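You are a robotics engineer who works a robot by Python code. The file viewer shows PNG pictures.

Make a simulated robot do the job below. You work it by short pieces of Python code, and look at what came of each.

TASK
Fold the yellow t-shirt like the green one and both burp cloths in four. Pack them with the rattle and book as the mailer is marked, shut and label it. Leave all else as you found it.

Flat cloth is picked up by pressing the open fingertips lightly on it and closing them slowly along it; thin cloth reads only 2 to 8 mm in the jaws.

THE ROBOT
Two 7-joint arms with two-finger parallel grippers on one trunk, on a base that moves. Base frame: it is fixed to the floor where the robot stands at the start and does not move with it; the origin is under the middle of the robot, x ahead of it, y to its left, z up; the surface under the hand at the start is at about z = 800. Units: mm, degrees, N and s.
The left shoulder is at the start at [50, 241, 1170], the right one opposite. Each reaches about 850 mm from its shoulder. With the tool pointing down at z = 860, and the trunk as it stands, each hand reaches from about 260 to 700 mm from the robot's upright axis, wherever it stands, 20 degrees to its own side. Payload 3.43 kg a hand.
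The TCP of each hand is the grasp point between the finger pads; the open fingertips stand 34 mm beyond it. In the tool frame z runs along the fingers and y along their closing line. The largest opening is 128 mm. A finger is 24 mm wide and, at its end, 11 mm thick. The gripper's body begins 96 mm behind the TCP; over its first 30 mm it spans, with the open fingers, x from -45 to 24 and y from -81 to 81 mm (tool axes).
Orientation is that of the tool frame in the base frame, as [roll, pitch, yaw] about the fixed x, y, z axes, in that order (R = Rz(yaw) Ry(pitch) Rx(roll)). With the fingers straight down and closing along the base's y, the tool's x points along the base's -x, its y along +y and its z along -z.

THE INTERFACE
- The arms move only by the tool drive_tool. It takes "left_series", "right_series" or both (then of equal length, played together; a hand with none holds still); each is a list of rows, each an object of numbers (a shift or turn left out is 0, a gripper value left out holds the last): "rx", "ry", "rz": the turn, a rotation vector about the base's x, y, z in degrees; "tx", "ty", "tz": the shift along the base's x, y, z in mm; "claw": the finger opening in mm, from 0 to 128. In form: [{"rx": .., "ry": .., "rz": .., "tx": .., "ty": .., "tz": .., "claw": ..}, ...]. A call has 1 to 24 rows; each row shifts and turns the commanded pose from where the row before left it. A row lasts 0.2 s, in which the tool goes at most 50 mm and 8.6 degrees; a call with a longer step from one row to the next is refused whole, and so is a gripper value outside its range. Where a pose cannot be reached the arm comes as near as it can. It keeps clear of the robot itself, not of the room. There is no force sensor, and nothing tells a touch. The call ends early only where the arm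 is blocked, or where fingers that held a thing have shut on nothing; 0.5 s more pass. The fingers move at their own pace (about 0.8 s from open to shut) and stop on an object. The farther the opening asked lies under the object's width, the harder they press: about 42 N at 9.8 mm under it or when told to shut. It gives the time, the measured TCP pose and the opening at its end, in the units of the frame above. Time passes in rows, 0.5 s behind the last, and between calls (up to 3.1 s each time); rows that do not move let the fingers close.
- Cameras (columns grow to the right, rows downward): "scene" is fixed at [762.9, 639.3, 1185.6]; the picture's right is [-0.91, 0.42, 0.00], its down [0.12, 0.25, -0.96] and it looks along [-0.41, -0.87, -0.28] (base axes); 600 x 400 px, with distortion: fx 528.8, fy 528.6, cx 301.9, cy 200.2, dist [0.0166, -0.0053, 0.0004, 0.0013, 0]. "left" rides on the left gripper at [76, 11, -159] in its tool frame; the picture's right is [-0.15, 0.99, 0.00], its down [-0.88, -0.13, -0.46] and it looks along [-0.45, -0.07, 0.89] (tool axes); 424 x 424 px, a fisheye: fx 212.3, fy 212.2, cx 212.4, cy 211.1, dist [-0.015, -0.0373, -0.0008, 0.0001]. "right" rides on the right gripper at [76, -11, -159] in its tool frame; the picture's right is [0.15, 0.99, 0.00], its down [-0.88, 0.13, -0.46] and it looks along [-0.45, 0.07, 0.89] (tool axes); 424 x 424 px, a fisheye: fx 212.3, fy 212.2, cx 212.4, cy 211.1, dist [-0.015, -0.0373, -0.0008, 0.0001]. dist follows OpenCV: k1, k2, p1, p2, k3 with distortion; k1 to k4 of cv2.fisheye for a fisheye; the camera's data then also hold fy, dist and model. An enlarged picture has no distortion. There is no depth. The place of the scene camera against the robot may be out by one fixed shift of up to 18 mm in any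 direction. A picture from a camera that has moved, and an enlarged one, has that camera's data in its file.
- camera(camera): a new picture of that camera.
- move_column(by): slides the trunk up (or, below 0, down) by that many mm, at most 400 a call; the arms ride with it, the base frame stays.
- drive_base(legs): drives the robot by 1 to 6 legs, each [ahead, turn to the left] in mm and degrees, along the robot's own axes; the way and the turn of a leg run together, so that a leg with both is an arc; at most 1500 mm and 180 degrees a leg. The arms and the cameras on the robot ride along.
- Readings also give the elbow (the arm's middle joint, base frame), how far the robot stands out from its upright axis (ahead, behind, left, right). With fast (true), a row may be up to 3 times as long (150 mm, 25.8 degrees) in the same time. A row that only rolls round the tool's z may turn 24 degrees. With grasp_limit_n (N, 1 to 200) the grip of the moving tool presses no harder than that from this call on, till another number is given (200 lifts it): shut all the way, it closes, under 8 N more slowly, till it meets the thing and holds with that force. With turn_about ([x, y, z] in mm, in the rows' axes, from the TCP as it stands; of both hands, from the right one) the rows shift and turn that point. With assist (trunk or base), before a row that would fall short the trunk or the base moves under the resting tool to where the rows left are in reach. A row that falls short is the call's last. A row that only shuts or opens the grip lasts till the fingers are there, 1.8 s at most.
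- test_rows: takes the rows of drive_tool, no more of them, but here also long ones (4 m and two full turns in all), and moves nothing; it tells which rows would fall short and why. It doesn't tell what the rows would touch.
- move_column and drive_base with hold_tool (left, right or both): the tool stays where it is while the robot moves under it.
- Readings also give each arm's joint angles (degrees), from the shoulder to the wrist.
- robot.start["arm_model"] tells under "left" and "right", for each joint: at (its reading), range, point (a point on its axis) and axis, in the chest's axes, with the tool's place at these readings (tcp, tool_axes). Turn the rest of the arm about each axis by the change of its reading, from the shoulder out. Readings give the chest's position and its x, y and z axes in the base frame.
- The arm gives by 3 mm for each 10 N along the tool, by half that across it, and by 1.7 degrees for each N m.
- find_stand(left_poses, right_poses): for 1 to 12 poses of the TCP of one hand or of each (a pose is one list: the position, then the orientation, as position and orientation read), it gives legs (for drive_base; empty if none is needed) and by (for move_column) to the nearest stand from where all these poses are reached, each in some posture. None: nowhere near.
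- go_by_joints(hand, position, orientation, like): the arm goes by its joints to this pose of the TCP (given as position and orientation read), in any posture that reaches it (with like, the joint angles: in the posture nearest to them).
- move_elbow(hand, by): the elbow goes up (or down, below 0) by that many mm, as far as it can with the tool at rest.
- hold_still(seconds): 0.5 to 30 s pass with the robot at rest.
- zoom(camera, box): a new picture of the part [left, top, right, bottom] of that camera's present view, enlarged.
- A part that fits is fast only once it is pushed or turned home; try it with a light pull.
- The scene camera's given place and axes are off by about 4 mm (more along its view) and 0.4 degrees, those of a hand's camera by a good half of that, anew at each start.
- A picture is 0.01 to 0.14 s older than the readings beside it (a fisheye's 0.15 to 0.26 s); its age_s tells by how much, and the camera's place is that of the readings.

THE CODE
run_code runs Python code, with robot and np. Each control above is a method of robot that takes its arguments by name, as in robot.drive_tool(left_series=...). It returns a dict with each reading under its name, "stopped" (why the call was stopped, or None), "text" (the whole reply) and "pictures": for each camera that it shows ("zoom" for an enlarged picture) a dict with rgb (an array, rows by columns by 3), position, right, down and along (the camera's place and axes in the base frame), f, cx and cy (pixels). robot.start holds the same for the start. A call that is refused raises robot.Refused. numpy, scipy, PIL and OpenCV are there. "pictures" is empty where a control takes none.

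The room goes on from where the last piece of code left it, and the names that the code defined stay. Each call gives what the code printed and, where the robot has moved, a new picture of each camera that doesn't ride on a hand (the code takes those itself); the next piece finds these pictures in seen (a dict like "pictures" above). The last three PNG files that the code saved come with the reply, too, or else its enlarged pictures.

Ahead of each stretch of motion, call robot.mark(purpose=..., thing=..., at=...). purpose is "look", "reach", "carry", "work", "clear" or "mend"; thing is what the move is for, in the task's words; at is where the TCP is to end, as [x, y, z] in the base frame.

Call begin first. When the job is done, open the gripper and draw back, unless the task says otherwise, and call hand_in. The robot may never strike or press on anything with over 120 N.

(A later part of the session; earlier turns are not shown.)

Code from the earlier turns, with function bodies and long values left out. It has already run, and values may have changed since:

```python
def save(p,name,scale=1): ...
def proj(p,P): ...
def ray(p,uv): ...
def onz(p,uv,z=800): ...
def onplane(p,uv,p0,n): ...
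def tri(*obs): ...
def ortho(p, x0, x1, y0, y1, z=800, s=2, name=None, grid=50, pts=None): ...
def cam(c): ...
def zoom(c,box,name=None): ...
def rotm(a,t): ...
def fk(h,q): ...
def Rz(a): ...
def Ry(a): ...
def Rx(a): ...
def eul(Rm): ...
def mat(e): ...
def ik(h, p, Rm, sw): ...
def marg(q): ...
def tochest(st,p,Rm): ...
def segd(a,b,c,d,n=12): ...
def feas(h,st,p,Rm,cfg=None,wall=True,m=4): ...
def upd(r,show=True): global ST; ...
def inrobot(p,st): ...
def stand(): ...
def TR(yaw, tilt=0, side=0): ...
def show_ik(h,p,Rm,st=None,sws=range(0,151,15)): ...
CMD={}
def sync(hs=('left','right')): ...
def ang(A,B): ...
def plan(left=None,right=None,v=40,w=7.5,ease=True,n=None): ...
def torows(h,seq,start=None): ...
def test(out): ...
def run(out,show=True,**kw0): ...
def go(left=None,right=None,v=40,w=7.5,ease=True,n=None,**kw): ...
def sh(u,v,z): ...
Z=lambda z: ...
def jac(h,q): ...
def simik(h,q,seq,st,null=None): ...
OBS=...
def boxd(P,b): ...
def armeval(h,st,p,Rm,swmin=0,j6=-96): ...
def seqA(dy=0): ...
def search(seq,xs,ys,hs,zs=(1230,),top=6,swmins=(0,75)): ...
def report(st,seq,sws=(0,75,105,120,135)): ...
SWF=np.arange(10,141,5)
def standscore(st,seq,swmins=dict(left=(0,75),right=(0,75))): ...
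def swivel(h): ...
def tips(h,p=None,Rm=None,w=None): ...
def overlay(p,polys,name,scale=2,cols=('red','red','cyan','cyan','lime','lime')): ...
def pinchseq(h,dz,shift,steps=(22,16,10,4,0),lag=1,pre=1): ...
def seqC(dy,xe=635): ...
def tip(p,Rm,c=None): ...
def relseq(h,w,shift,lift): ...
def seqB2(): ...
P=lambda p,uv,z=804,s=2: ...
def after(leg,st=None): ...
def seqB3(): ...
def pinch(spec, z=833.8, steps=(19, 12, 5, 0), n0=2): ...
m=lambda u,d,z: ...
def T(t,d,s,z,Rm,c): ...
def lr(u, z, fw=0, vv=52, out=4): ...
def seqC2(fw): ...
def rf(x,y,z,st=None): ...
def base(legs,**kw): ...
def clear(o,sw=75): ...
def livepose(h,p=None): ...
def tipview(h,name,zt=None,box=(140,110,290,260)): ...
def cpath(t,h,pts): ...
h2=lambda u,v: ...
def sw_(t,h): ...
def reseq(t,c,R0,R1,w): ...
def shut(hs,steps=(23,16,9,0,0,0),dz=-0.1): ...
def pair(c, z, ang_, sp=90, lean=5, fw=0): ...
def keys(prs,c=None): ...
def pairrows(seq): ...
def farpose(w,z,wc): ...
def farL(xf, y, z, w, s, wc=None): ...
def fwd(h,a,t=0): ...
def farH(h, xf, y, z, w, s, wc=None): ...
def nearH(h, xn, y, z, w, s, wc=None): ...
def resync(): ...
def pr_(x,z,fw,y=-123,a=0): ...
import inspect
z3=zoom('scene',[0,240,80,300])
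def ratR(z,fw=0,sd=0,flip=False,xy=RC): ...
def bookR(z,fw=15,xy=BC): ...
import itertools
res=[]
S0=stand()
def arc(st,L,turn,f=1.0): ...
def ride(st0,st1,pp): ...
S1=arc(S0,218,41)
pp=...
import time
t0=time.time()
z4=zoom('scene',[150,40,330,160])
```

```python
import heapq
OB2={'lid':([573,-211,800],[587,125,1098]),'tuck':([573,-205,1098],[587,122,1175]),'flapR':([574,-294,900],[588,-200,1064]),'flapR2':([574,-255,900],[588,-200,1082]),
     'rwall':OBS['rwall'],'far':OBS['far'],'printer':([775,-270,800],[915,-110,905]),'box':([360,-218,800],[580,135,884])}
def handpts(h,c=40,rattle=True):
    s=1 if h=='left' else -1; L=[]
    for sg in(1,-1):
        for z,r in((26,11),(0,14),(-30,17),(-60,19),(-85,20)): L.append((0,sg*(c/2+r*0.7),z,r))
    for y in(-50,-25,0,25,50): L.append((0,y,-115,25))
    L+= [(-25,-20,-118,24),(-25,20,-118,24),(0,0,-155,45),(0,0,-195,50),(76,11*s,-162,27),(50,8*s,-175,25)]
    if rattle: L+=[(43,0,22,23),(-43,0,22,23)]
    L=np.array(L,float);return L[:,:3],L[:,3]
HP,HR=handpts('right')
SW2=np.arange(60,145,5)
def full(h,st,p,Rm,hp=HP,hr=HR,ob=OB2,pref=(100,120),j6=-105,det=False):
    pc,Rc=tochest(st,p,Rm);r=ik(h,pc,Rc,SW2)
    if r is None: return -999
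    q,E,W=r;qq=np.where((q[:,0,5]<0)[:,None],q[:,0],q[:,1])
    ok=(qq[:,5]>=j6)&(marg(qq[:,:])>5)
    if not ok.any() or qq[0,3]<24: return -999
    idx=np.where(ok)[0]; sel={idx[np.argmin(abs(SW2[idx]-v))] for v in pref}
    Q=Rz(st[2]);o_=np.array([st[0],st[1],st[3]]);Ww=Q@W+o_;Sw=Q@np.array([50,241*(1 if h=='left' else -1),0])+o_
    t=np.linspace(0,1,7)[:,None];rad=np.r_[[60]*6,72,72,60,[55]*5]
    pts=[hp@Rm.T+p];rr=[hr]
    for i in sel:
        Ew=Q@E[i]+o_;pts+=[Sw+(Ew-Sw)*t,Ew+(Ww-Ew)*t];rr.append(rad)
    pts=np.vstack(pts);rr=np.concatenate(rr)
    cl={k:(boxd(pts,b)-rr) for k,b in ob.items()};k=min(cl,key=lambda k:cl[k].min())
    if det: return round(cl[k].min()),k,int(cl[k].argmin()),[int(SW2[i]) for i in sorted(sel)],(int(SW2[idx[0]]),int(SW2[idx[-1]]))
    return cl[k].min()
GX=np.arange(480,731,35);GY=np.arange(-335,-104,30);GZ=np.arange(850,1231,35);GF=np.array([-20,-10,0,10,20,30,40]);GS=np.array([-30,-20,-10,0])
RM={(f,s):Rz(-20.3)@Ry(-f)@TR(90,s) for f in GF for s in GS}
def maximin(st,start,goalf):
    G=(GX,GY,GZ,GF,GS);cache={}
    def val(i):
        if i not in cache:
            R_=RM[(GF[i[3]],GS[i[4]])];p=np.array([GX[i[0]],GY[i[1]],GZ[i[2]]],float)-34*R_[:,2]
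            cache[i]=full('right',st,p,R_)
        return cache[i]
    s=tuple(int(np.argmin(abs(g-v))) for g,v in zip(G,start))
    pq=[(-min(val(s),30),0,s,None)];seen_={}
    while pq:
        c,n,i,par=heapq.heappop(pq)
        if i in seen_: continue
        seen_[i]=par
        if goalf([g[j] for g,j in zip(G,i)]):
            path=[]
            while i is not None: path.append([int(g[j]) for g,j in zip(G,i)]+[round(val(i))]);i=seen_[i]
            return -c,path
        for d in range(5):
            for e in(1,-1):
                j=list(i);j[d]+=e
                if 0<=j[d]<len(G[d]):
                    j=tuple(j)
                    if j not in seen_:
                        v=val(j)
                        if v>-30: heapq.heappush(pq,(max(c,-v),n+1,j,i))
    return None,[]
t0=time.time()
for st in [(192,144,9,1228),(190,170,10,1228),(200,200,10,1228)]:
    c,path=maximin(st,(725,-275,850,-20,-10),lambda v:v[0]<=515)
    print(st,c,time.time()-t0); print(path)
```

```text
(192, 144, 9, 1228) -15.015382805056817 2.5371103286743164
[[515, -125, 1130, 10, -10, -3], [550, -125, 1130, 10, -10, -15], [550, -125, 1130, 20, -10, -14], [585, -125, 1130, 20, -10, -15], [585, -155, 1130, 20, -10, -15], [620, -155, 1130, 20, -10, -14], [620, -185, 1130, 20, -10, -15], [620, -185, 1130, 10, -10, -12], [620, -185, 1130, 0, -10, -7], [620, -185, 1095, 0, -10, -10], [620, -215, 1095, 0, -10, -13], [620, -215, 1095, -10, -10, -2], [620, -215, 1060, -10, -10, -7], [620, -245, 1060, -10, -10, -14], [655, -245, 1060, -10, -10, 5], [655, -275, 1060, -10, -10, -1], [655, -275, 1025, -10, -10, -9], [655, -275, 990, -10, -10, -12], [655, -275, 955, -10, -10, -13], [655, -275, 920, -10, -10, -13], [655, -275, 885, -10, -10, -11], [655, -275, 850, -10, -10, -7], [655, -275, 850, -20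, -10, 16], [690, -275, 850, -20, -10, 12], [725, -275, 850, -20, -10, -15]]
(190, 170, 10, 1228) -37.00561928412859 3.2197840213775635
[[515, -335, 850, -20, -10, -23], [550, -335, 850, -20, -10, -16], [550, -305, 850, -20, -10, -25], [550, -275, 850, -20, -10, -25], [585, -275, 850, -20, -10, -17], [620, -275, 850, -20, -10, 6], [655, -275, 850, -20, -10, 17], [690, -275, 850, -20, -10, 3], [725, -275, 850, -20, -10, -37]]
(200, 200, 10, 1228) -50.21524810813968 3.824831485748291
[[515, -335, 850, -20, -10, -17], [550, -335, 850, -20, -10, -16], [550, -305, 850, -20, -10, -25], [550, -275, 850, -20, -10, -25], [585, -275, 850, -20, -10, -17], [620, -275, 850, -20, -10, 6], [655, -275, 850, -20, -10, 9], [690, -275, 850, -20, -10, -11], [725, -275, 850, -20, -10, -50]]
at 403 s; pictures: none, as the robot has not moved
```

```python
t0=time.time()
GX=np.arange(480,731,35);GY=np.arange(-335,-104,30);GZ=np.arange(850,1266,35);GF=np.array([-30,-20,-10,0,10,20,30,40]);GS=np.array([-40,-30,-20,-10,0,10])
for flip in (False,True):
    RM={(f,s):Rz(-20.3)@Ry(-f)@(TR(90,s) if not flip else TR(-90,-s)) for f in GF for s in GS}
    for st in [(192,144,9,1228),(190,110,10,1228),(215,110,0,1228),(190,80,-10,1228),(170,110,15,1228),(160,60,0,1228)]:
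        if time.time()-t0>70: break
        c,path=maximin(st,(690,-275,850,-20 if st[0]>180 else -10,-10),lambda v:v[0]<=515 and v[1]>-250)
        print(flip,st,c,round(time.time()-t0)); 
        if c is not None and c>0: print(path)
```

```text
False (192, 144, 9, 1228) -14.705941922215288 4
False (190, 110, 10, 1228) -14.018885426863903 8
False (215, 110, 0, 1228) 12.131566030417126 11
[[515, -125, 1235, 0, -10, 26], [550, -125, 1235, 0, -10, 37], [550, -155, 1235, 0, -10, 27], [585, -155, 1235, 0, -10, 38], [585, -185, 1235, 0, -10, 29], [620, -185, 1235, 0, -10, 41], [620, -215, 1235, 0, -10, 33], [655, -215, 1235, 0, -10, 46], [655, -215, 1200, 0, -10, 17], [690, -215, 1200, 0, -10, 42], [690, -215, 1165, 0, -10, 18], [690, -215, 1165, -10, -10, 58], [690, -215, 1130, -10, -10, 34], [690, -215, 1095, -10, -10, 21], [690, -215, 1095, -20, -10, 68], [690, -245, 1095, -20, -10, 59], [690, -245, 1060, -20, -10, 39], [690, -245, 1025, -20, -10, 29], [690, -245, 990, -20, -10, 18], [690, -245, 955, -20, -10, 15], [690, -245, 920, -20, -10, 17], [690, -245, 885, -20, -10, 22], [690, -275, 885, -20, -10, 14], [690, -275, 850, -20, -10, 12]]
False (190, 80, -10, 1228) -999 12
False (170, 110, 15, 1228) -14.705941922215288 15
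False (160, 60, 0, 1228) 0.3239504788616614 18
[[515, -245, 1130, 10, -40, 9], [515, -275, 1130, 10, -40, 19], [550, -275, 1130, 10, -40, 8], [585, -275, 1130, 10, -40, 3], [585, -275, 1130, 0, -40, 4], [585, -275, 1130, 0, -30, 9], [620, -275, 1130, 0, -30, 17], [620, -275, 1095, 0, -30, 4], [620, -275, 1095, -10, -30, 16], [620, -275, 1060, -10, -30, 0], [655, -275, 1060, -10, -30, 34], [655, -275, 1025, -10, -30, 33], [655, -275, 990, -10, -30, 33], [655, -275, 955, -10, -30, 12], [690, -275, 955, -10, -30, 11], [690, -275, 955, -10, -20, 20], [690, -275, 920, -10, -20, 16], [690, -275, 885, -10, -20, 9], [690, -275, 850, -10, -20, 2], [690, -275, 850, -10, -10, 0]]
True (192, 144, 9, 1228) -16.87258546984208 22
True (190, 110, 10, 1228) -14.883751839089996 25
True (215, 110, 0, 1228) 12.131566030417108 28
[[515, -125, 1235, 0, -10, 26], [550, -125, 1235, 0, -10, 37], [550, -155, 1235, 0, -10, 27], [585, -155, 1235, 0, -10, 38], [585, -185, 1235, 0, -10, 29], [620, -185, 1235, 0, -10, 41], [620, -215, 1235, 0, -10, 33], [655, -215, 1235, 0, -10, 46], [655, -215, 1200, 0, -10, 17], [690, -215, 1200, 0, -10, 42], [690, -215, 1165, 0, -10, 18], [690, -215, 1165, -10, -10, 58], [690, -215, 1130, -10, -10, 34], [690, -215, 1095, -10, -10, 21], [690, -215, 1095, -20, -10, 68], [690, -245, 1095, -20, -10, 59], [690, -245, 1060, -20, -10, 39], [690, -245, 1025, -20, -10, 29], [690, -245, 990, -20, -10, 18], [690, -245, 955, -20, -10, 15], [690, -245, 920, -20, -10, 17], [690, -245, 885, -20, -10, 22], [690, -275, 885, -20, -10, 14], [690, -275, 850, -20, -10, 12]]
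True (190, 80, -10, 1228) -999 29
True (170, 110, 15, 1228) -19.546674405922772 32
True (160, 60, 0, 1228) 0.32395047886171824 34
[[515, -245, 1200, 10, -30, 13], [515, -275, 1200, 10, -30, 1], [550, -275, 1200, 10, -30, 11], [585, -275, 1200, 10, -30, 13], [585, -275, 1165, 10, -30, 8], [585, -275, 1165, 0, -30, 9], [585, -275, 1130, 0, -30, 9], [620, -275, 1130, 0, -30, 17], [620, -275, 1095, 0, -30, 4], [620, -275, 1095, -10, -30, 16], [620, -275, 1060, -10, -30, 0], [655, -275, 1060, -10, -30, 34], [655, -275, 1025, -10, -30, 33], [655, -275, 990, -10, -30, 33], [655, -275, 955, -10, -30, 12], [690, -275, 955, -10, -30, 11], [690, -275, 955, -10, -20, 20], [690, -275, 920, -10, -20, 16], [690, -275, 885, -10, -20, 9], [690, -275, 850, -10, -20, 2], [690, -275, 850, -10, -10, 0]]
at 403 s; pictures: none, as the robot has not moved
```

```python
def mkobs(dy,dx=0):
    sh=lambda b:([b[0][0]+dx,b[0][1]+dy,b[0][2]],[b[1][0]+dx,b[1][1]+dy,b[1][2]])
    o={'lid':sh(([573,-211,800],[587,125,1175])),'flapR':sh(([574,-294,900],[588,-200,1078])),'flapL':sh(([570,125,900],[584,200,1078]))}
    for k in('rwall','far','wall','frame','door'): o[k]=OBS[k]
    o['printer']=OB2['printer']
    return o
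HPS={h:handpts(h,40,False) for h in('left','right')}
def ev(h,st,pp,ob,c=40,pref=None):
    hp,hr=handpts(h,c,False)
    return full(h,st,pp[0],pp[1],hp,hr,ob,pref or ((100,115) if h=='right' else (80,95)),det=True)
DY=235; ob=mkobs(DY); yc=-41+DY
for S1 in [(60,194,0,1228),(80,194,0,1228)]:
    print(S1)
    for n,h,pp,c in [('book',"left",bookR(806,35),120),('book30',"left",bookR(806,30),120),('bookpass','left',tip((580,540,900),TR(-6,35)),120),('bookpass2','left',tip((480,480,930),TR(0,35)),120),
                 ('bookplace','left',tip((465,-118+DY,830),TR(0,30)),104),('bookabove','left',tip((455,-100+DY,930),TR(0,30)),104),
                 ('rat','right',ratR(810,25,0),36),('ratpass','right',ratR(900,25,0,xy=(580,-190)),36),('ratpass2','right',ratR(930,25,0,xy=(490,-120)),36),('ratpass3','right',ratR(930,25,0,xy=(470,-20)),36),
                 ('ratplace','right',tip((545,-120+DY,835),fwd('right',28)),36),
                 ('flapR','right',tip((581,yc-219,1040),TR(90)),20),('flapL','left',tip((578,yc+219,1040),TR(-90)),20),
                 ('flapRup','right',tip((581,yc-219,1100),TR(90)),20),('flapLup','left',tip((578,yc+219,1100),TR(-90)),20),
                 ('flapR90','right',tip((522,yc-164,1040),TR(0)),5),('flapL90','left',tip((522,yc+164,1040),TR(0)),5),
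                 ('flapR35','right',tip((481,yc-164,928),TR(0,55)),5),('flapL35','left',tip((481,yc+164,928),TR(0,55)),5)]:
        print(n,ev(h,S1,pp,ob,c))
```

```text
(60, 194, 0, 1228)
book (69, 'flapL', 34, [80, 95], (60, 135))
book30 (67, 'flapL', 33, [80, 95], (60, 135))
bookpass (8, 'frame', 41, [80, 95], (60, 110))
bookpass2 -999
bookplace (94, 'lid', 41, [80, 95], (60, 105))
bookabove (95, 'lid', 41, [80, 95], (80, 125))
rat (59, 'printer', 5, [100, 115], (60, 130))
ratpass (12, 'rwall', 27, [100, 115], (60, 115))
ratpass2 (8, 'rwall', 27, [100, 110], (60, 110))
ratpass3 (70, 'rwall', 27, [100, 115], (75, 130))
ratplace (-2, 'lid', 5, [100, 115], (60, 135))
flapR (-1, 'flapR', 1, [100, 115], (80, 135))
flapL (-2, 'flapL', 6, [80, 95], (80, 135))
flapRup (21, 'flapR', 0, [100, 115], (90, 135))
flapLup (21, 'flapL', 5, [90, 95], (90, 135))
flapR90 (7, 'lid', 16, [100, 115], (80, 140))
flapL90 (7, 'lid', 15, [80, 95], (80, 140))
flapR35 -999
flapL35 -999
(80, 194, 0, 1228)
book (69, 'flapL', 34, [80, 95], (60, 135))
book30 (71, 'flapL', 33, [80, 95], (60, 135))
bookpass (3, 'frame', 41, [80, 95], (60, 110))
bookpass2 -999
bookplace (74, 'lid', 41, [80, 95], (60, 100))
bookabove (75, 'lid', 41, [85, 95], (85, 120))
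rat (46, 'rwall', 27, [100, 115], (60, 130))
ratpass (6, 'rwall', 27, [100, 115], (60, 115))
ratpass2 (4, 'rwall', 27, [100, 110], (65, 110))
ratpass3 -999
ratplace (-2, 'lid', 5, [100, 115], (60, 135))
flapR (-1, 'flapR', 1, [100, 115], (80, 130))
flapL (-2, 'flapL', 6, [80, 95], (80, 130))
flapRup (21, 'flapR', 0, [100, 115], (90, 135))
flapLup (21, 'flapL', 5, [90, 95], (90, 135))
flapR90 (7, 'lid', 16, [100, 115], (80, 135))
flapL90 (7, 'lid', 15, [80, 95], (80, 135))
flapR35 -999
flapL35 -999
at 403 s; pictures: none, as the robot has not moved
```

```python
Lk=[tip((417,-66,868),fwd('left',21),22),tip((440,5,885),fwd('left',15),50),tip((484,80,868),fwd('left',10),70),tip((488,103,856),fwd('left',10),70)]
Rk=[tip((416,-176,868),fwd('right',21),22),tip((408,-172,915),Rz(-8)@fwd('right',16),26),tip((345,-148,950),Rz(-25)@fwd('right',10),32),tip((300,-135,960),Rz(-38)@fwd('right',7),36)]
o=plan(left=Lk,right=Rk,v=35)
print(len(o['left'])); clear(o,85); clear({'right':o['right']},105); print(test(o))
print([np.round(np.linalg.norm(a_[0]-b_[0])) for a_,b_ in zip(o['left'],o['right'])])
```

```text
9
left [107, 104, 104, 108, 99, 85, 77, 77, 77] lid
right [36, 35, 37, 40, 39, 35, 31, 28, 26] rwall
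right [36, 37, 40, 44, 44, 40, 38, 35, 33] rwall
9 rows: every row is in reach
True
[np.float64(108.0), np.float64(121.0), np.float64(155.0), np.float64(188.0), np.float64(223.0), np.float64(260.0), np.float64(287.0), np.float64(308.0), np.float64(317.0)]
at 403 s; pictures: scene
```

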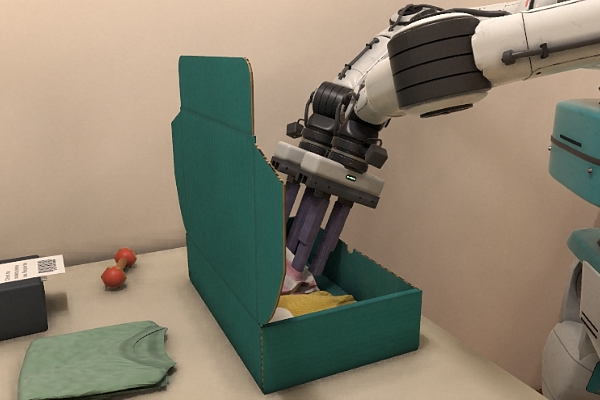

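```python
SC0=cam('scene')
robot.mark(purpose="reach", thing="mailer", at=np.round(Lk[-1][0]).tolist())
res=run(o)
a=cam('left'); b=cam('right'); save(a,'l.png',2); save(b,'r.png',2)
print(swivel('left'),swivel('right'))
```

```text
stopped: None t 405.1
L [482.1, 103.0, 889.3] [169.9, 0.0, 90.0] w 70.4 E [457.0, 398.1, 1176.0] q [78, 41, -95, 105, 68, -82, 9]
R [296.3, -133.2, 994.2] [-173.0, 0.0, -128.2] w 35.5 E [51.0, -307.0, 1294.0] q [105, 30, -107, 110, 92, -76, -6]
base [-18.9, 188.4, -32.1] chest [-17.2, 186.3, 1228.7] out [520.0, 280.0, 490.0, 450.0]
left meas-cmd [ 0.   0.  -0.2] 0.1
right meas-cmd [-0.4 -0.8  0.5] 0.2
91 106
at 405 s; pictures: scene, l.png, r.png
```

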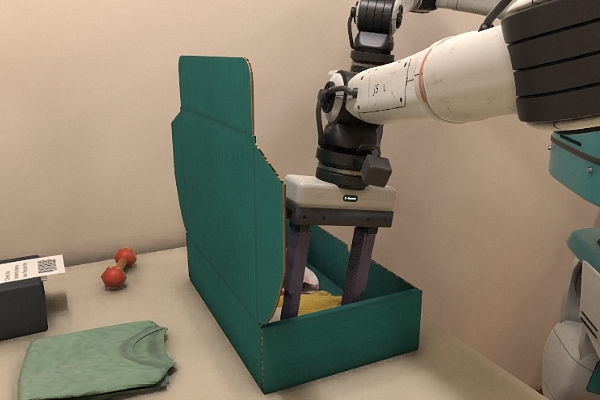

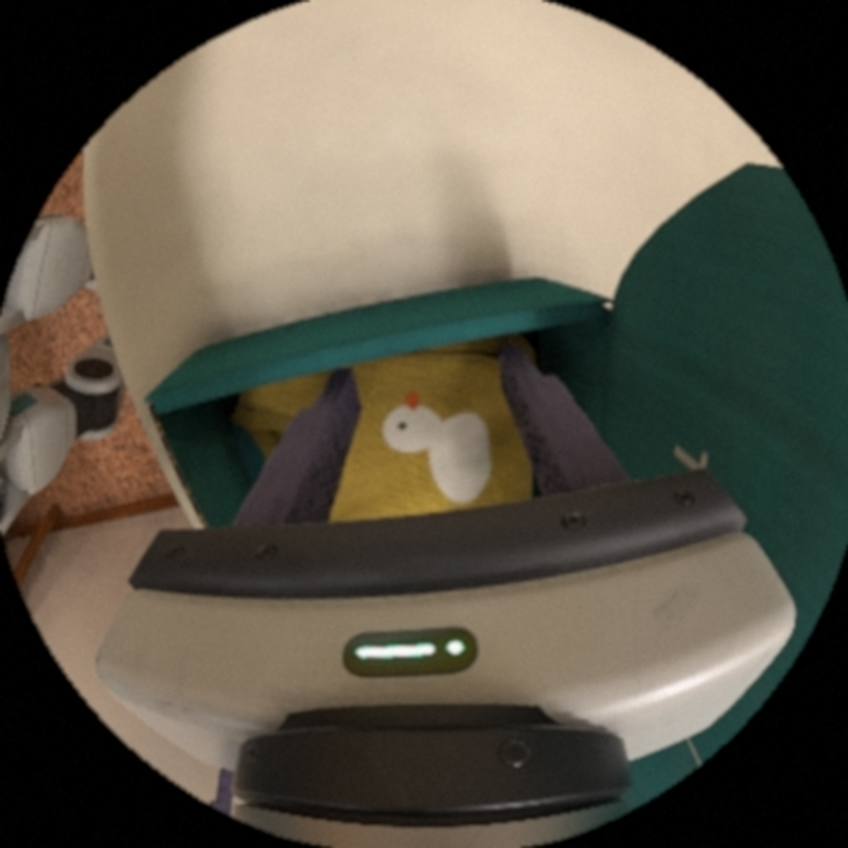

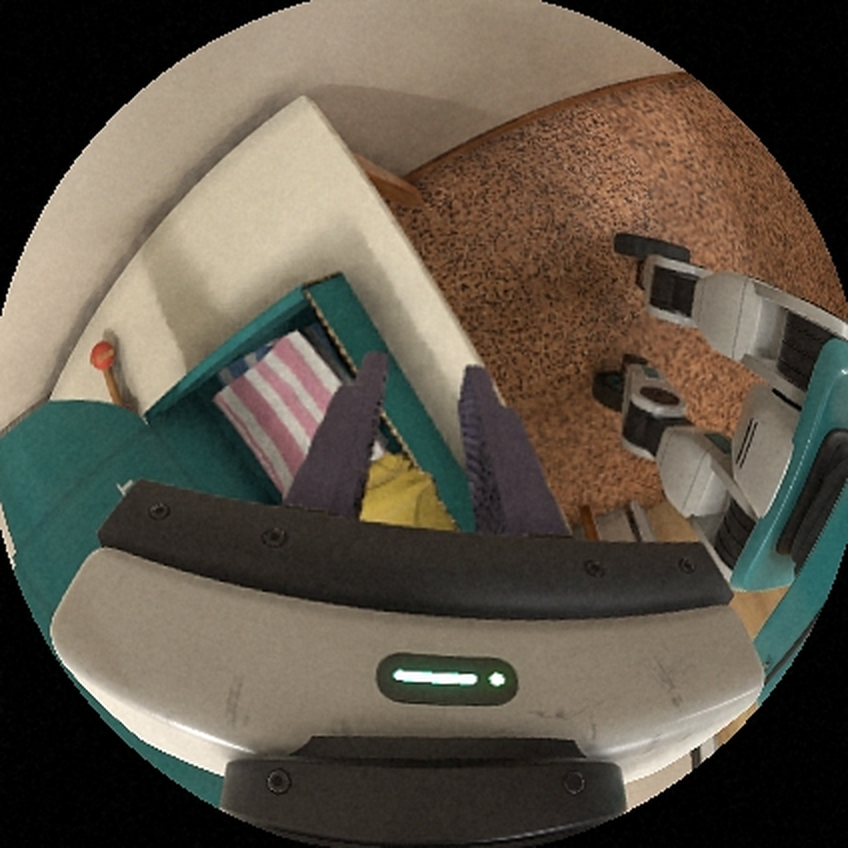

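```python
o=plan(left=[tip((488,346,856),fwd('left',10),70)],v=24)
print(len(o['left'])); clear(o,90); 
if test(o):
    robot.mark(purpose="work", thing="mailer", at=np.round(o['left'][-1][0]).tolist())
    res=run(o)
    a=cam('left'); b=cam('right'); save(a,'l.png',2); save(b,'r.png',2)
    print(swivel('left'),swivel('right'))
```

```text
12
left [77, 77, 81, 85, 86, 88, 93, 101, 112, 125, 140, 135] lid
12 rows: every row is in reach
stopped: None t 407.8
L [481.6, 345.3, 889.5] [169.8, 0.2, 90.0] w 70.4 E [339.0, 613.0, 1218.0] q [74, 88, -97, 127, 65, -70, -13]
R [296.1, -133.2, 994.0] [-173.1, 0.0, -128.1] w 35.5 E [51.0, -307.0, 1293.0] q [105, 30, -107, 110, 92, -76, -6]
base [-18.9, 188.4, -32.1] chest [-17.5, 186.3, 1227.9] out [490.0, 280.0, 610.0, 450.0]
left meas-cmd [-0.5 -0.7  0. ] 0.3
101 106
at 408 s; pictures: scene, l.png, r.png
```

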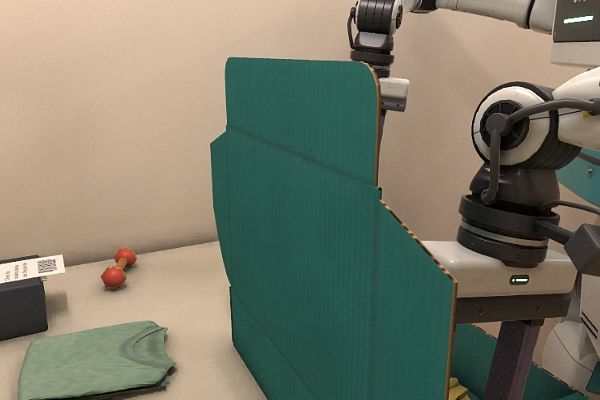

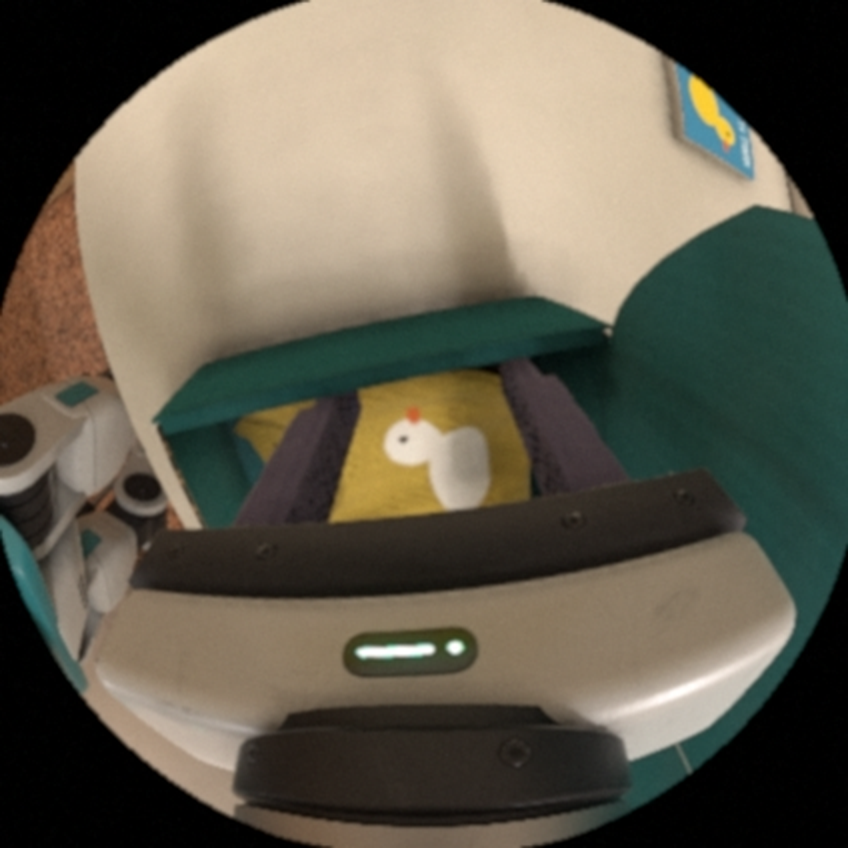

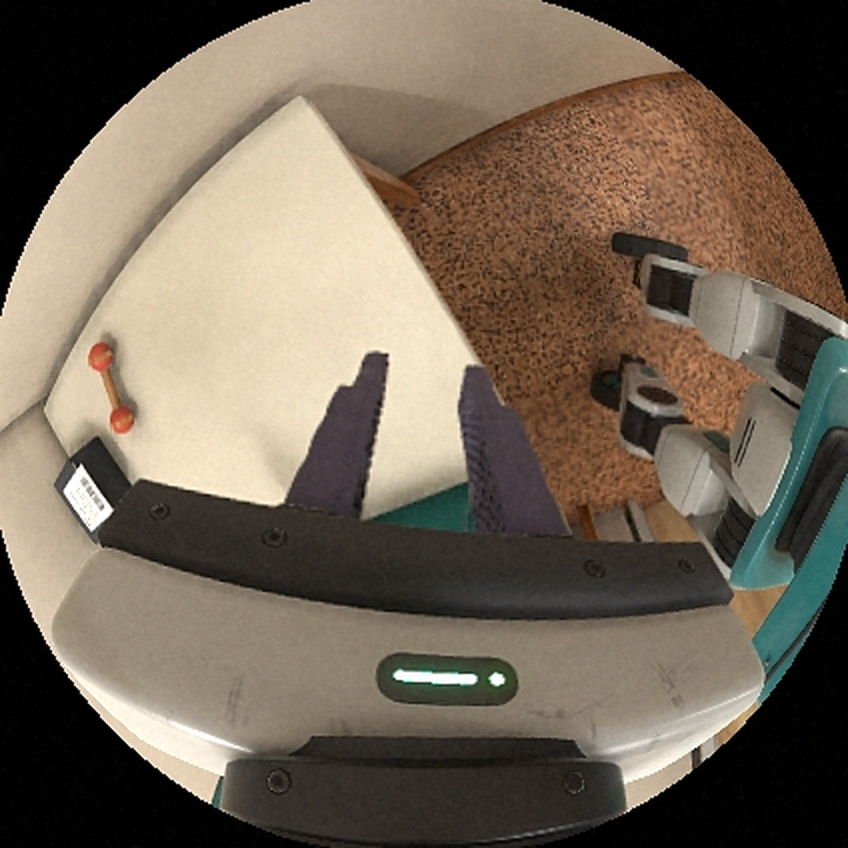

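```python
SC1=cam('scene'); LA1=a; RA1=b
zl=zoom('right',[18,218,68,278]); save(zl,'z1.png',1)
zb=zoom('left',[320,20,400,100]); save(zb,'z2.png',1)
save(SC1,'s.png',2)
```

```text
at 408 s; pictures: z1.png, z2.png, s.png
```

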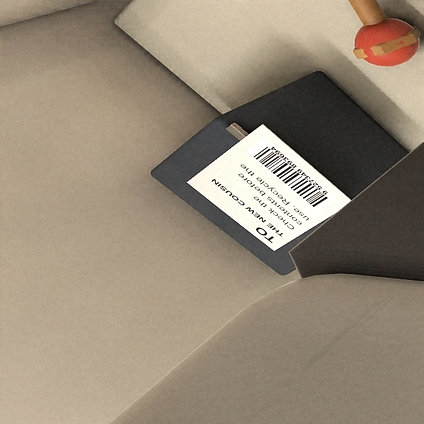

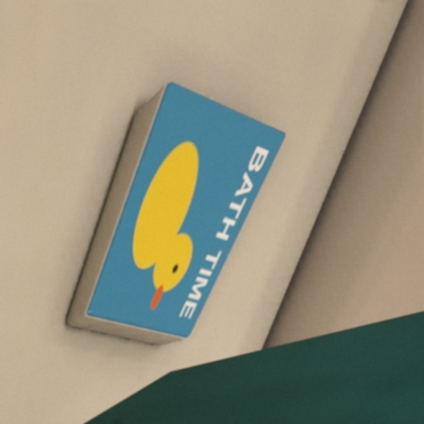

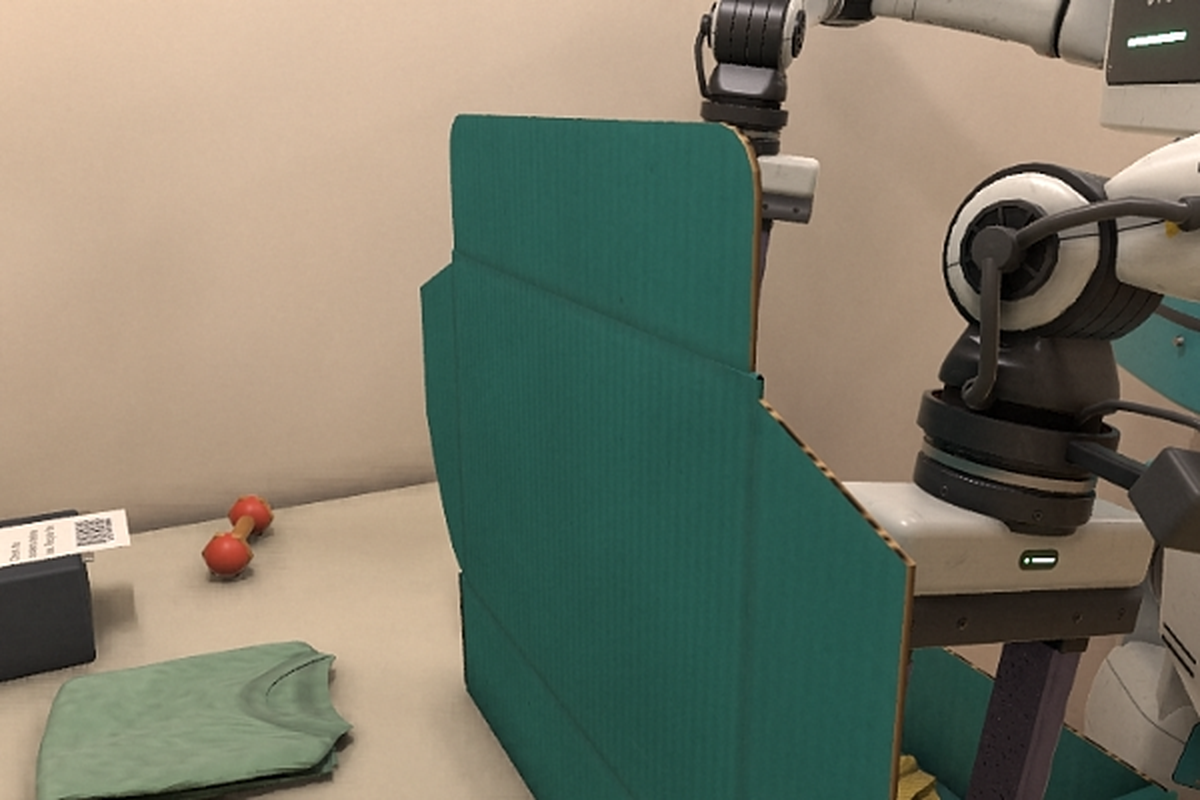

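```python
print('label free right corner',tri((z3,(423,97)),(zl,(263,124))))
for uv in [(263,124),(187,182),(288,257),(349,199)]: print('label?',onplane(zl,uv,[0,0,880],[0,0,1]).round(1))
for zz in(816,820): print('book',[onz(zb,uv,zz).round(1).tolist() for uv in [(168,82),(286,133),(189,337),(85,314)]])
print('book bottom',[onz(zb,uv,800).round(1).tolist() for uv in [(66,325),(138,105)]])
print('book tri',tri((zb,(85,314)),(zb,(85,314))) if False else '')
# left cam: rim corners and flap corner
print('rim',P(LA1,(155,420),883),P(LA1,(610,326),883),'bottom',P(LA1,(205,362),800),P(LA1,(541,296),800))
print('rattle',P(RA1,(100,356),819),P(RA1,(121,419),819))
for n,uv in [('backR bottom',(467,690))]: print(n,P(SC1,uv,800))
for x in (577,):
  for n,uv in [('flapL outer',(907,562)),('flapL root',(759,400)),('lid top L',(757,378)),('tuck top L',(722,123)),('tuck top R',(460,114)),('lid top R',(453,250)),('flapR root',(453,263)),('flapR outer',(421,288)),('hinge R',(460,572))]:
    print(n,onplane(SC1,np.array(uv)/2-0.25,[x,0,0],[1,0,0]).round(1))
```

```text
label free right corner (array([ 777.2, -231. ,  869.5]), array([0. , 0.1]))
label? [ 757.6 -229.4  880. ]
label? [ 871.8 -226.   880. ]
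label? [ 863.9 -141.3  880. ]
label? [ 756.  -157.5  880. ]
book [[732.6, 579.2, 816.0], [828.8, 558.4, 816.0], [807.7, 462.4, 816.0], [710.0, 483.9, 816.0]]
book [[728.0, 576.5, 820.0], [822.5, 556.0, 820.0], [801.8, 461.7, 820.0], [705.8, 482.9, 820.0]]
book bottom [[712.1, 483.3, 800.0], [733.4, 582.3, 800.0]]
book tri 
rim [362.2 366.6 883. ] [576.  366.1 883. ] bottom [362.1 367.6 800. ] [577.9 365.7 800. ]
rattle [ 670.  -318.8  819. ] [ 698.9 -238.9  819. ]
backR bottom [580.2  27.2 800. ]
flapL outer [ 577.   434.4 1063.8]
flapL root [ 577.   359.6 1090. ]
lid top L [ 577.   357.9 1097. ]
tuck top L [ 577.   331.  1176.8]
tuck top R [ 577.    48.2 1175.5]
lid top R [ 577.    24.3 1096.3]
flapR root [ 577.    23.3 1088.3]
flapR outer [ 577.   -53.  1060.8]
hinge R [577.   11.1 879.3]
at 408 s; pictures: none, as the robot has not moved
```

```python
DY=231.5; ob=mkobs(DY); yc=190.5
for k,kk in (('lid','lid'),('flapR','flapR'),('flap','flapL')): OBS[k]=ob[kk]
Lk=[tip((487,334,868),fwd('left',10),72),tip((482,300,920),Rz(15)@fwd('left',9),85),tip((475,235,955),TR(-50,8,0),100)]
o=plan(left=Lk,v=38)
print(len(o['left'])); clear(o,95)
S0=stand(); 
for f in (0,0.5,1):
    st=(S0[0],S0[1],S0[2]*(1-f),S0[3])
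    print(f,ev('left',st,ride(S0,st,Lk[-1]),ob,100,(90,101)),ev('right',st,ride(S0,st,CMD['right']),ob,36))
st=(50,186,0,1228); print(ev('left',st,ride(S0,st,Lk[-1]),ob,100,(90,101)),ev('right',st,ride(S0,st,CMD['right']),ob,36)); print(ride(S0,st,Lk[-1])[0],ride(S0,st,CMD['right'])[0])
print(test(o))
```

```text
8
left [78, 78, 77, 76, 76, 76, 76, 76] lid
0 (39, 'lid', 3, [90, 100], (65, 105)) (28, 'rwall', 27, [100, 115], (75, 140))
0.5 (83, 'flapL', 2, [90, 100], (65, 105)) (66, 'rwall', 27, [100, 115], (75, 140))
1 (19, 'frame', 41, [90, 100], (65, 105)) (95, 'lid', 10, [100, 115], (75, 140))
(20, 'frame', 41, [90, 100], (65, 105)) (27, 'lid', 10, [100, 115], (75, 140))
[437.32778851 489.78380554 988.66911434] [485.40722144  82.24554091 993.74656916]
8 rows: every row is in reach
True
at 408 s; pictures: scene
```

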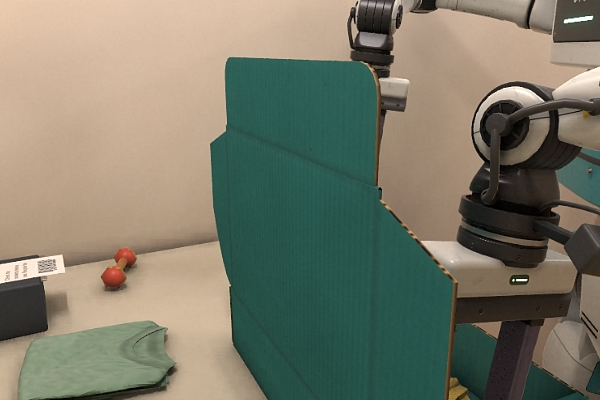

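```python
Lk[-1]=tip((478,212,955),TR(-50,6,0),100)
o=plan(left=Lk,v=38)
print(ev('left',st,ride(S0,st,Lk[-1]),ob,100,(90,101)))
if test(o):
    robot.mark(purpose="clear", thing="mailer", at=np.round(Lk[-1][0]).tolist())
    res=run(o)
    a=cam('left'); save(a,'l.png',2)
    print(swivel('left'),swivel('right'))
```

```text
(40, 'frame', 41, [90, 100], (70, 115))
8 rows: every row is in reach
stopped: None t 410.0
L [475.6, 213.7, 988.7] [-179.9, 6.1, 129.9] w 98.6 E [415.0, 530.0, 1222.0] q [88, 68, -88, 121, 86, -85, 35]
R [296.2, -133.1, 994.1] [-173.1, -0.1, -128.1] w 35.5 E [51.0, -307.0, 1293.0] q [105, 30, -107, 110, 92, -76, -6]
base [-18.9, 188.4, -32.1] chest [-17.5, 186.4, 1227.0] out [490.0, 280.0, 580.0, 450.0]
left meas-cmd [-0.1 -1.  -0.1] 0.2
89 106
at 410 s; pictures: scene, l.png
```

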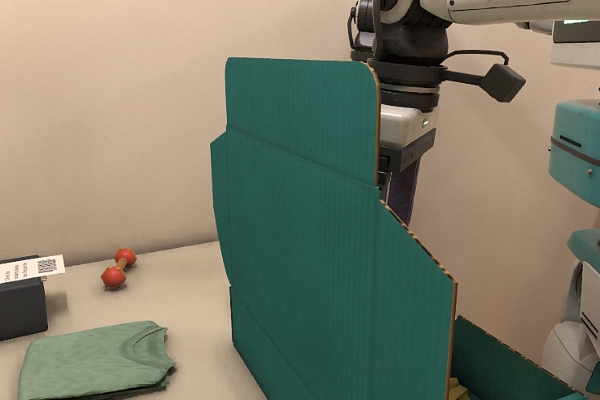

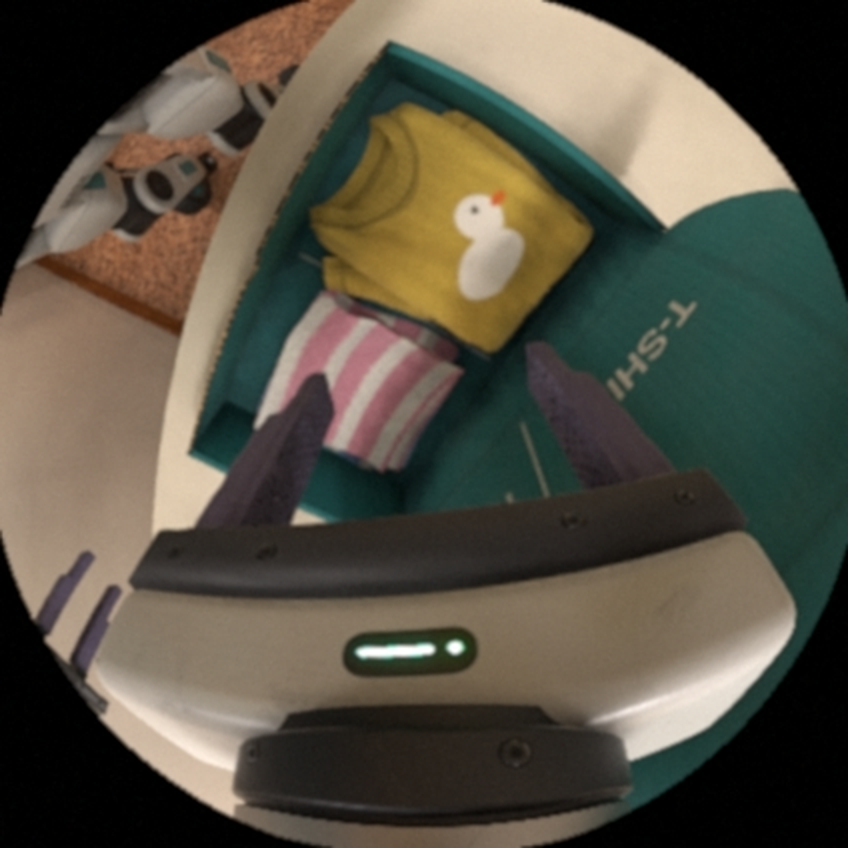

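```python
LA2=a
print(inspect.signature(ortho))
ortho(LA2,340,600,0,380,825,3,'o.png')
robot.mark(purpose="reach", thing="book and rattle", at=[448,470,989])
r=base([[0,32],[68,0]])
print(r['stopped'],stand())
a=cam('left'); b=cam('right'); save(a,'l.png',2); save(b,'r.png',2)
```

```text
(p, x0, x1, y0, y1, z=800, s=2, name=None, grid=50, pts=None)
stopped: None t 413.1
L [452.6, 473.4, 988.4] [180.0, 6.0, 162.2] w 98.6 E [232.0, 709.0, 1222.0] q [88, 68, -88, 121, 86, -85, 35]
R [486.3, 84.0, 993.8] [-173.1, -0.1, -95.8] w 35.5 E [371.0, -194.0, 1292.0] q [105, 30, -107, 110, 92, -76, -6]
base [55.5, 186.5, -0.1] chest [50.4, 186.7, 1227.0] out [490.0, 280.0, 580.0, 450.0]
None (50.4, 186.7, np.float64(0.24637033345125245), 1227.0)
at 413 s; pictures: scene, o.png, l.png, r.png
```

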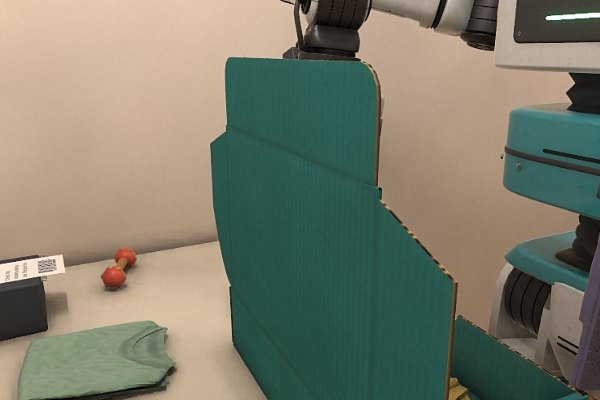

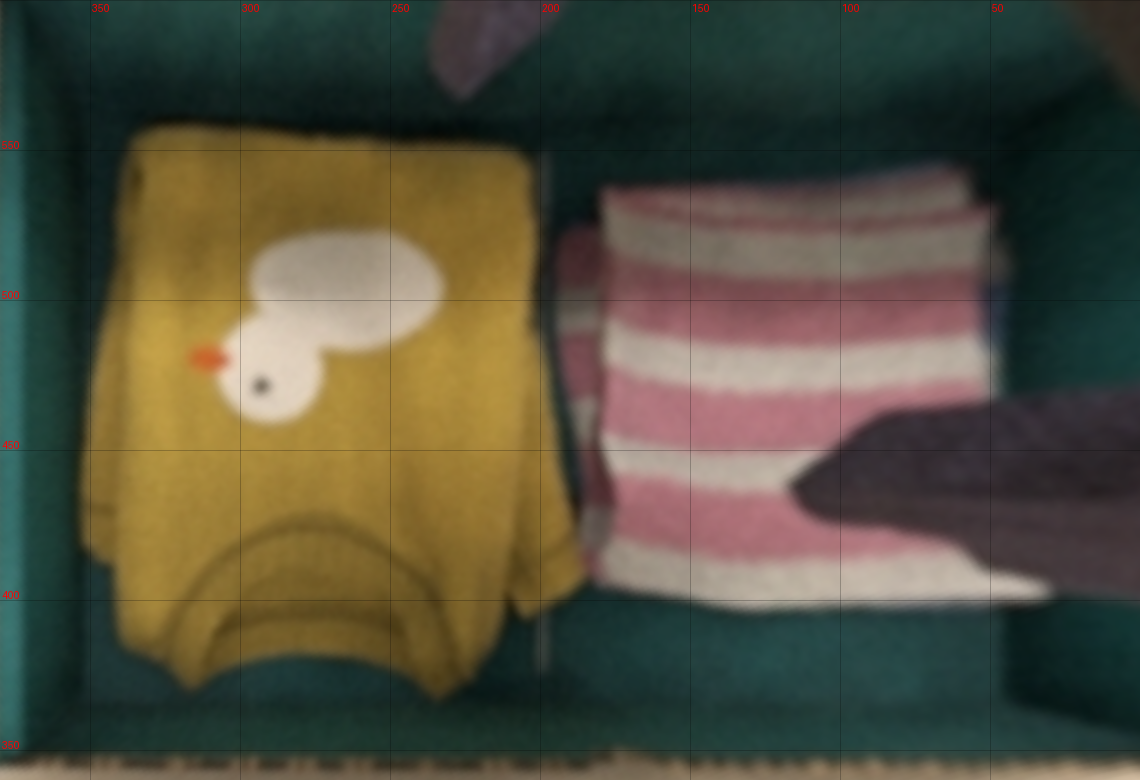

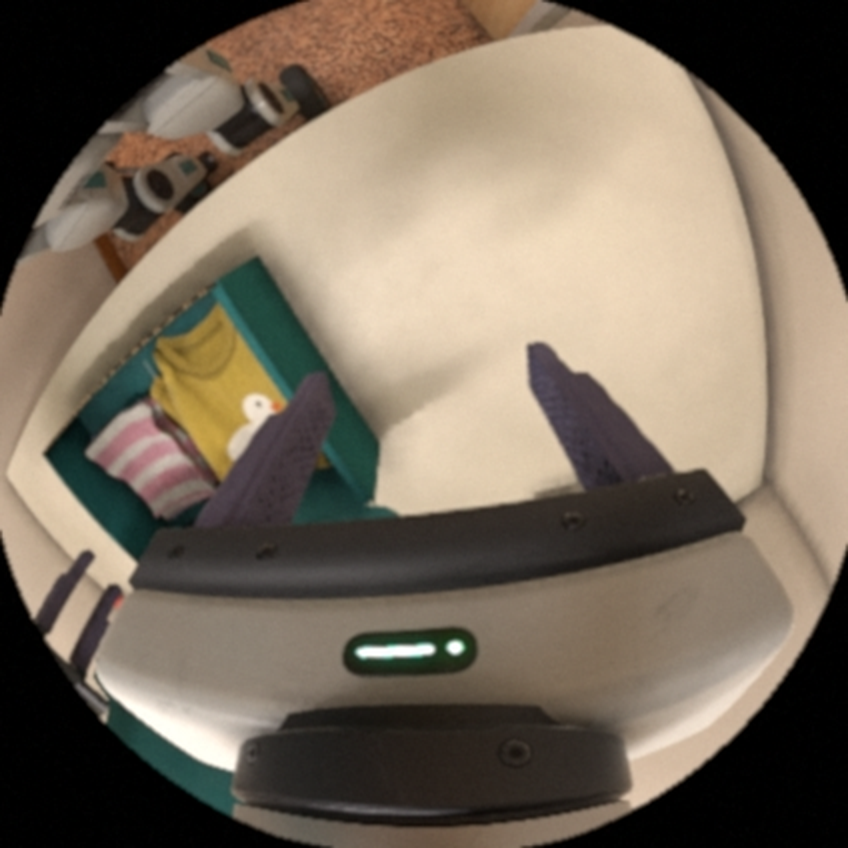

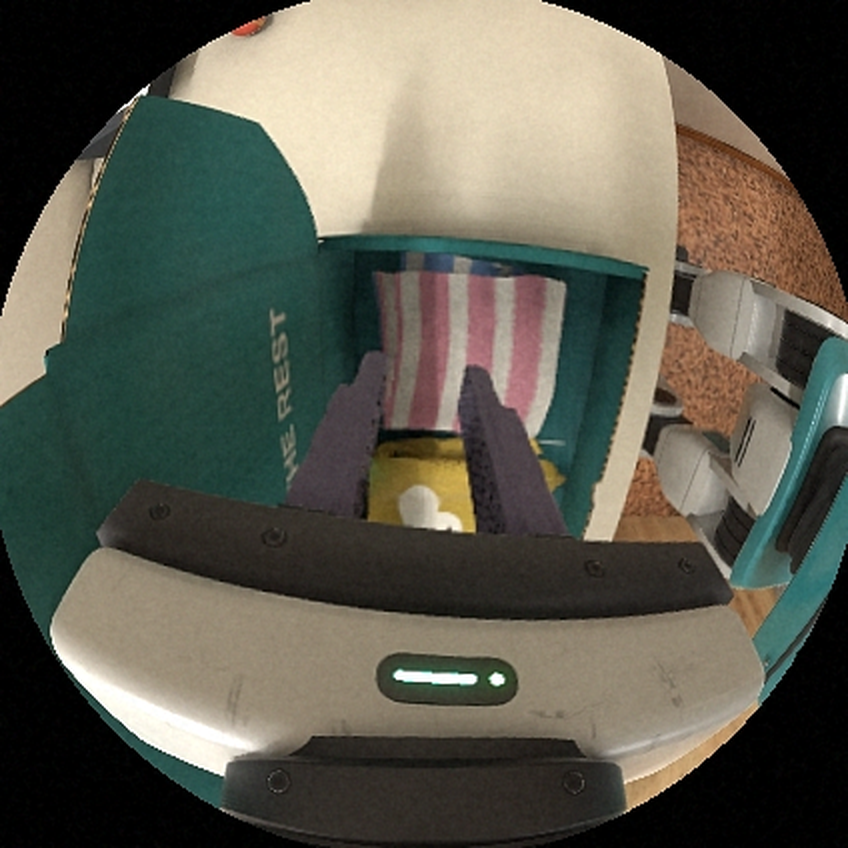

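```python
RA2=b; LA3=a
ortho(RA2,340,600,0,260,830,3,'o.png')
print('pink near-right',tri((RA2,np.array((566,283))/2),(LA2,np.array((254,428))/2)))
print('pink far-right',tri((RA2,np.array((373,272))/2),(LA2,np.array((402,470))/2)))
print('pink far-left',tri((RA2,np.array((385,430))/2),(LA2,np.array((464,370))/2)))
print('rim',P(RA2,(647,267),883),P(RA2,(318,238),883),P(RA2,(641,280),883),P(RA2,(322,248),883))
for uv in [(317,236),(313,210),(303,185),(283,150),(260,122),(141,96),(66,343),(46,352)]:
    print(uv,onplane(RA2,np.array(uv)/2-0.25,[575,0,0],[1,0,0]).round(1))
print(tri((RA2,np.array((141,96))/2-.25),(SC1,np.array((421,288))/2-.25)), tri((RA2,np.array((46,352))/2-.25),(SC1,np.array((453,250))/2-.25)))
```

```text
pink near-right (array([402.2,  40.1, 837.4]), array([1.2, 1.2]))
pink far-right (array([553.3,  47.4, 807.2]), array([0.2, 0.2]))
pink far-left (array([536. , 180.9, 829.9]), array([0.1, 0.1]))
rim [356.4  14.9 883. ] [573.6  15.7 883. ] [359.7  24.6 883. ] [570.7  22.6 883. ]
(317, 236) [575.   14.3 881.2]
(313, 210) [575.   -3.6 889.5]
(303, 185) [575.  -19.4 907.5]
(283, 150) [575.  -38.1 938.4]
(260, 122) [575.  -49.8 967.5]
(141, 96) [ 575.   -48.4 1057.9]
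(66, 343) [ 575.    29.2 1085.8]
(46, 352) [ 575.    28.7 1094.2]
(array([ 576.5,  -49.3, 1059.5]), array([2.4, 2.4])) (array([ 577. ,   28.3, 1095.2]), array([2., 2.]))
at 413 s; pictures: o.png
```

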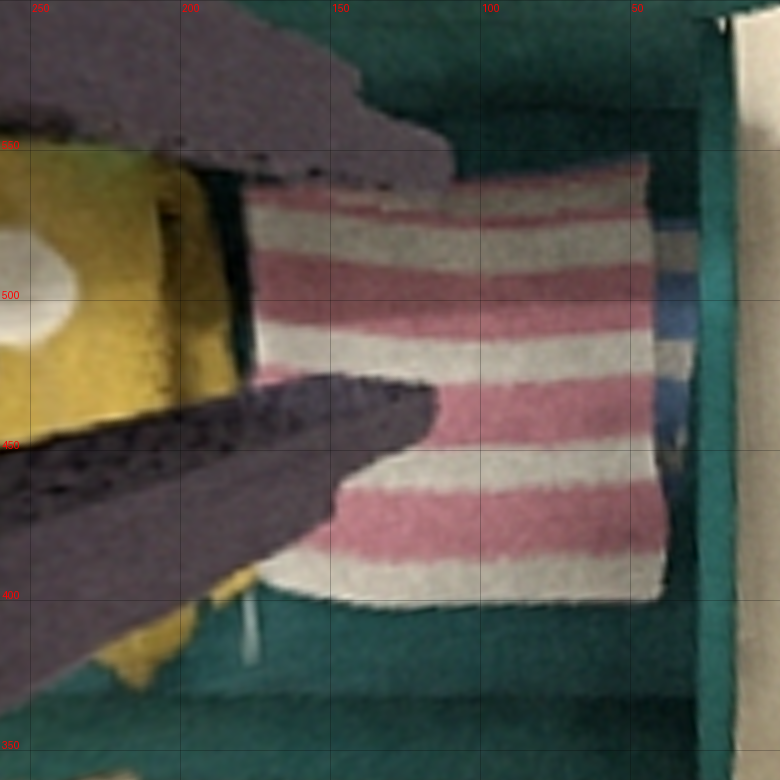

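```python
RC=np.array([686.,-278.]); BC=np.array([769.8,521.])
bd=np.array([np.cos(np.radians(-12.4)),np.sin(np.radians(-12.4))])
def bk(d,z,fw=32,c=None): return tip([*(BC+d*bd),z],TR(-12.4,fw),c)
rd=np.array([np.cos(np.radians(-20)),np.sin(np.radians(-20))])
def rt(d,z,fw=24,c=None): return tip([*(RC+d*rd),z],Rz(-20)@Ry(-fw)@TR(90),c)
Lk=[tip((510,520,940),TR(-16,6),110),tip((600,538,905),TR(-14,14),120),tip((690,533,868),TR(-12.4,26),124),bk(-16,845,32,124)]
Rk=[tip((488,-50,950),Rz(-10)@fwd('right',3,-6),38),tip((530,-150,925),Rz(-15)@fwd('right',3,-6),38),tip((610,-235,885),Rz(-20)@fwd('right',13,-3),40),rt(-14,855,24,40)]
o=plan(left=Lk,right=Rk,v=44)
def chk(o,ob=None):
    for h in o:
        rs=[ev(h,stand(),r_,ob or globals()['ob'],r_[2]) for r_ in o[h]]
        print(h,[r_ if r_==-999 else (r_[0],r_[1]) for r_ in rs])
chk(o); print(len(o['left']),test(o))
```

```text
left [(36, 'frame'), (36, 'frame'), (41, 'frame'), (47, 'frame'), (36, 'flapL'), (23, 'flapL'), (21, 'flapL'), (24, 'flapL'), (39, 'flapL'), (63, 'flapL'), (72, 'flapL')]
right [(24, 'lid'), (21, 'lid'), (26, 'flapR'), (18, 'flapR'), (24, 'flapR'), (31, 'flapR'), (33, 'rwall'), (32, 'rwall'), (35, 'rwall'), (37, 'rwall'), (41, 'rwall')]
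11 rows: every row is in reach
11 True
at 413 s; pictures: scene
```

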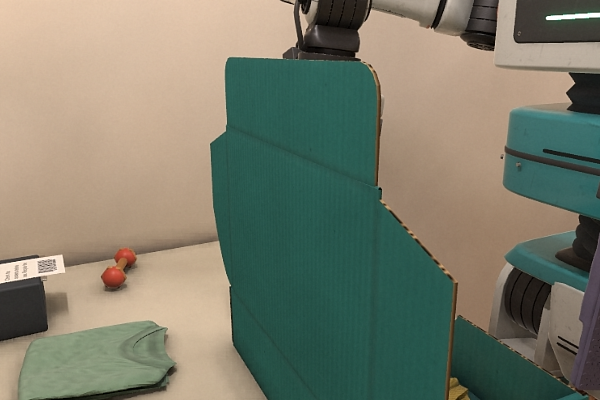

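```python
robot.mark(purpose="reach", thing="book and rattle", at=np.round(Rk[-1][0]).tolist())
res=run(o)
a=cam('left'); b=cam('right'); save(a,'l.png',2); save(b,'r.png',2)
print(swivel('left'),swivel('right'))
```

```text
stopped: None t 415.8
L [736.5, 528.5, 873.3] [179.9, 32.0, 167.6] w 123.2 E [331.0, 620.0, 1149.0] q [71, 42, -85, 58, 78, -44, 6]
R [659.7, -269.2, 886.6] [-156.2, 0.2, -110.1] w 39.4 E [299.0, -294.0, 1220.0] q [91, 54, -116, 72, 80, -48, -44]
base [55.6, 186.6, -0.1] chest [50.6, 186.7, 1226.7] out [730.0, 280.0, 490.0, 550.0]
left meas-cmd [-0.1  0.2 -0.5] 0.1
right meas-cmd [-0.1 -0.7  0.5] 0.3
90 111
at 416 s; pictures: scene, l.png, r.png
```

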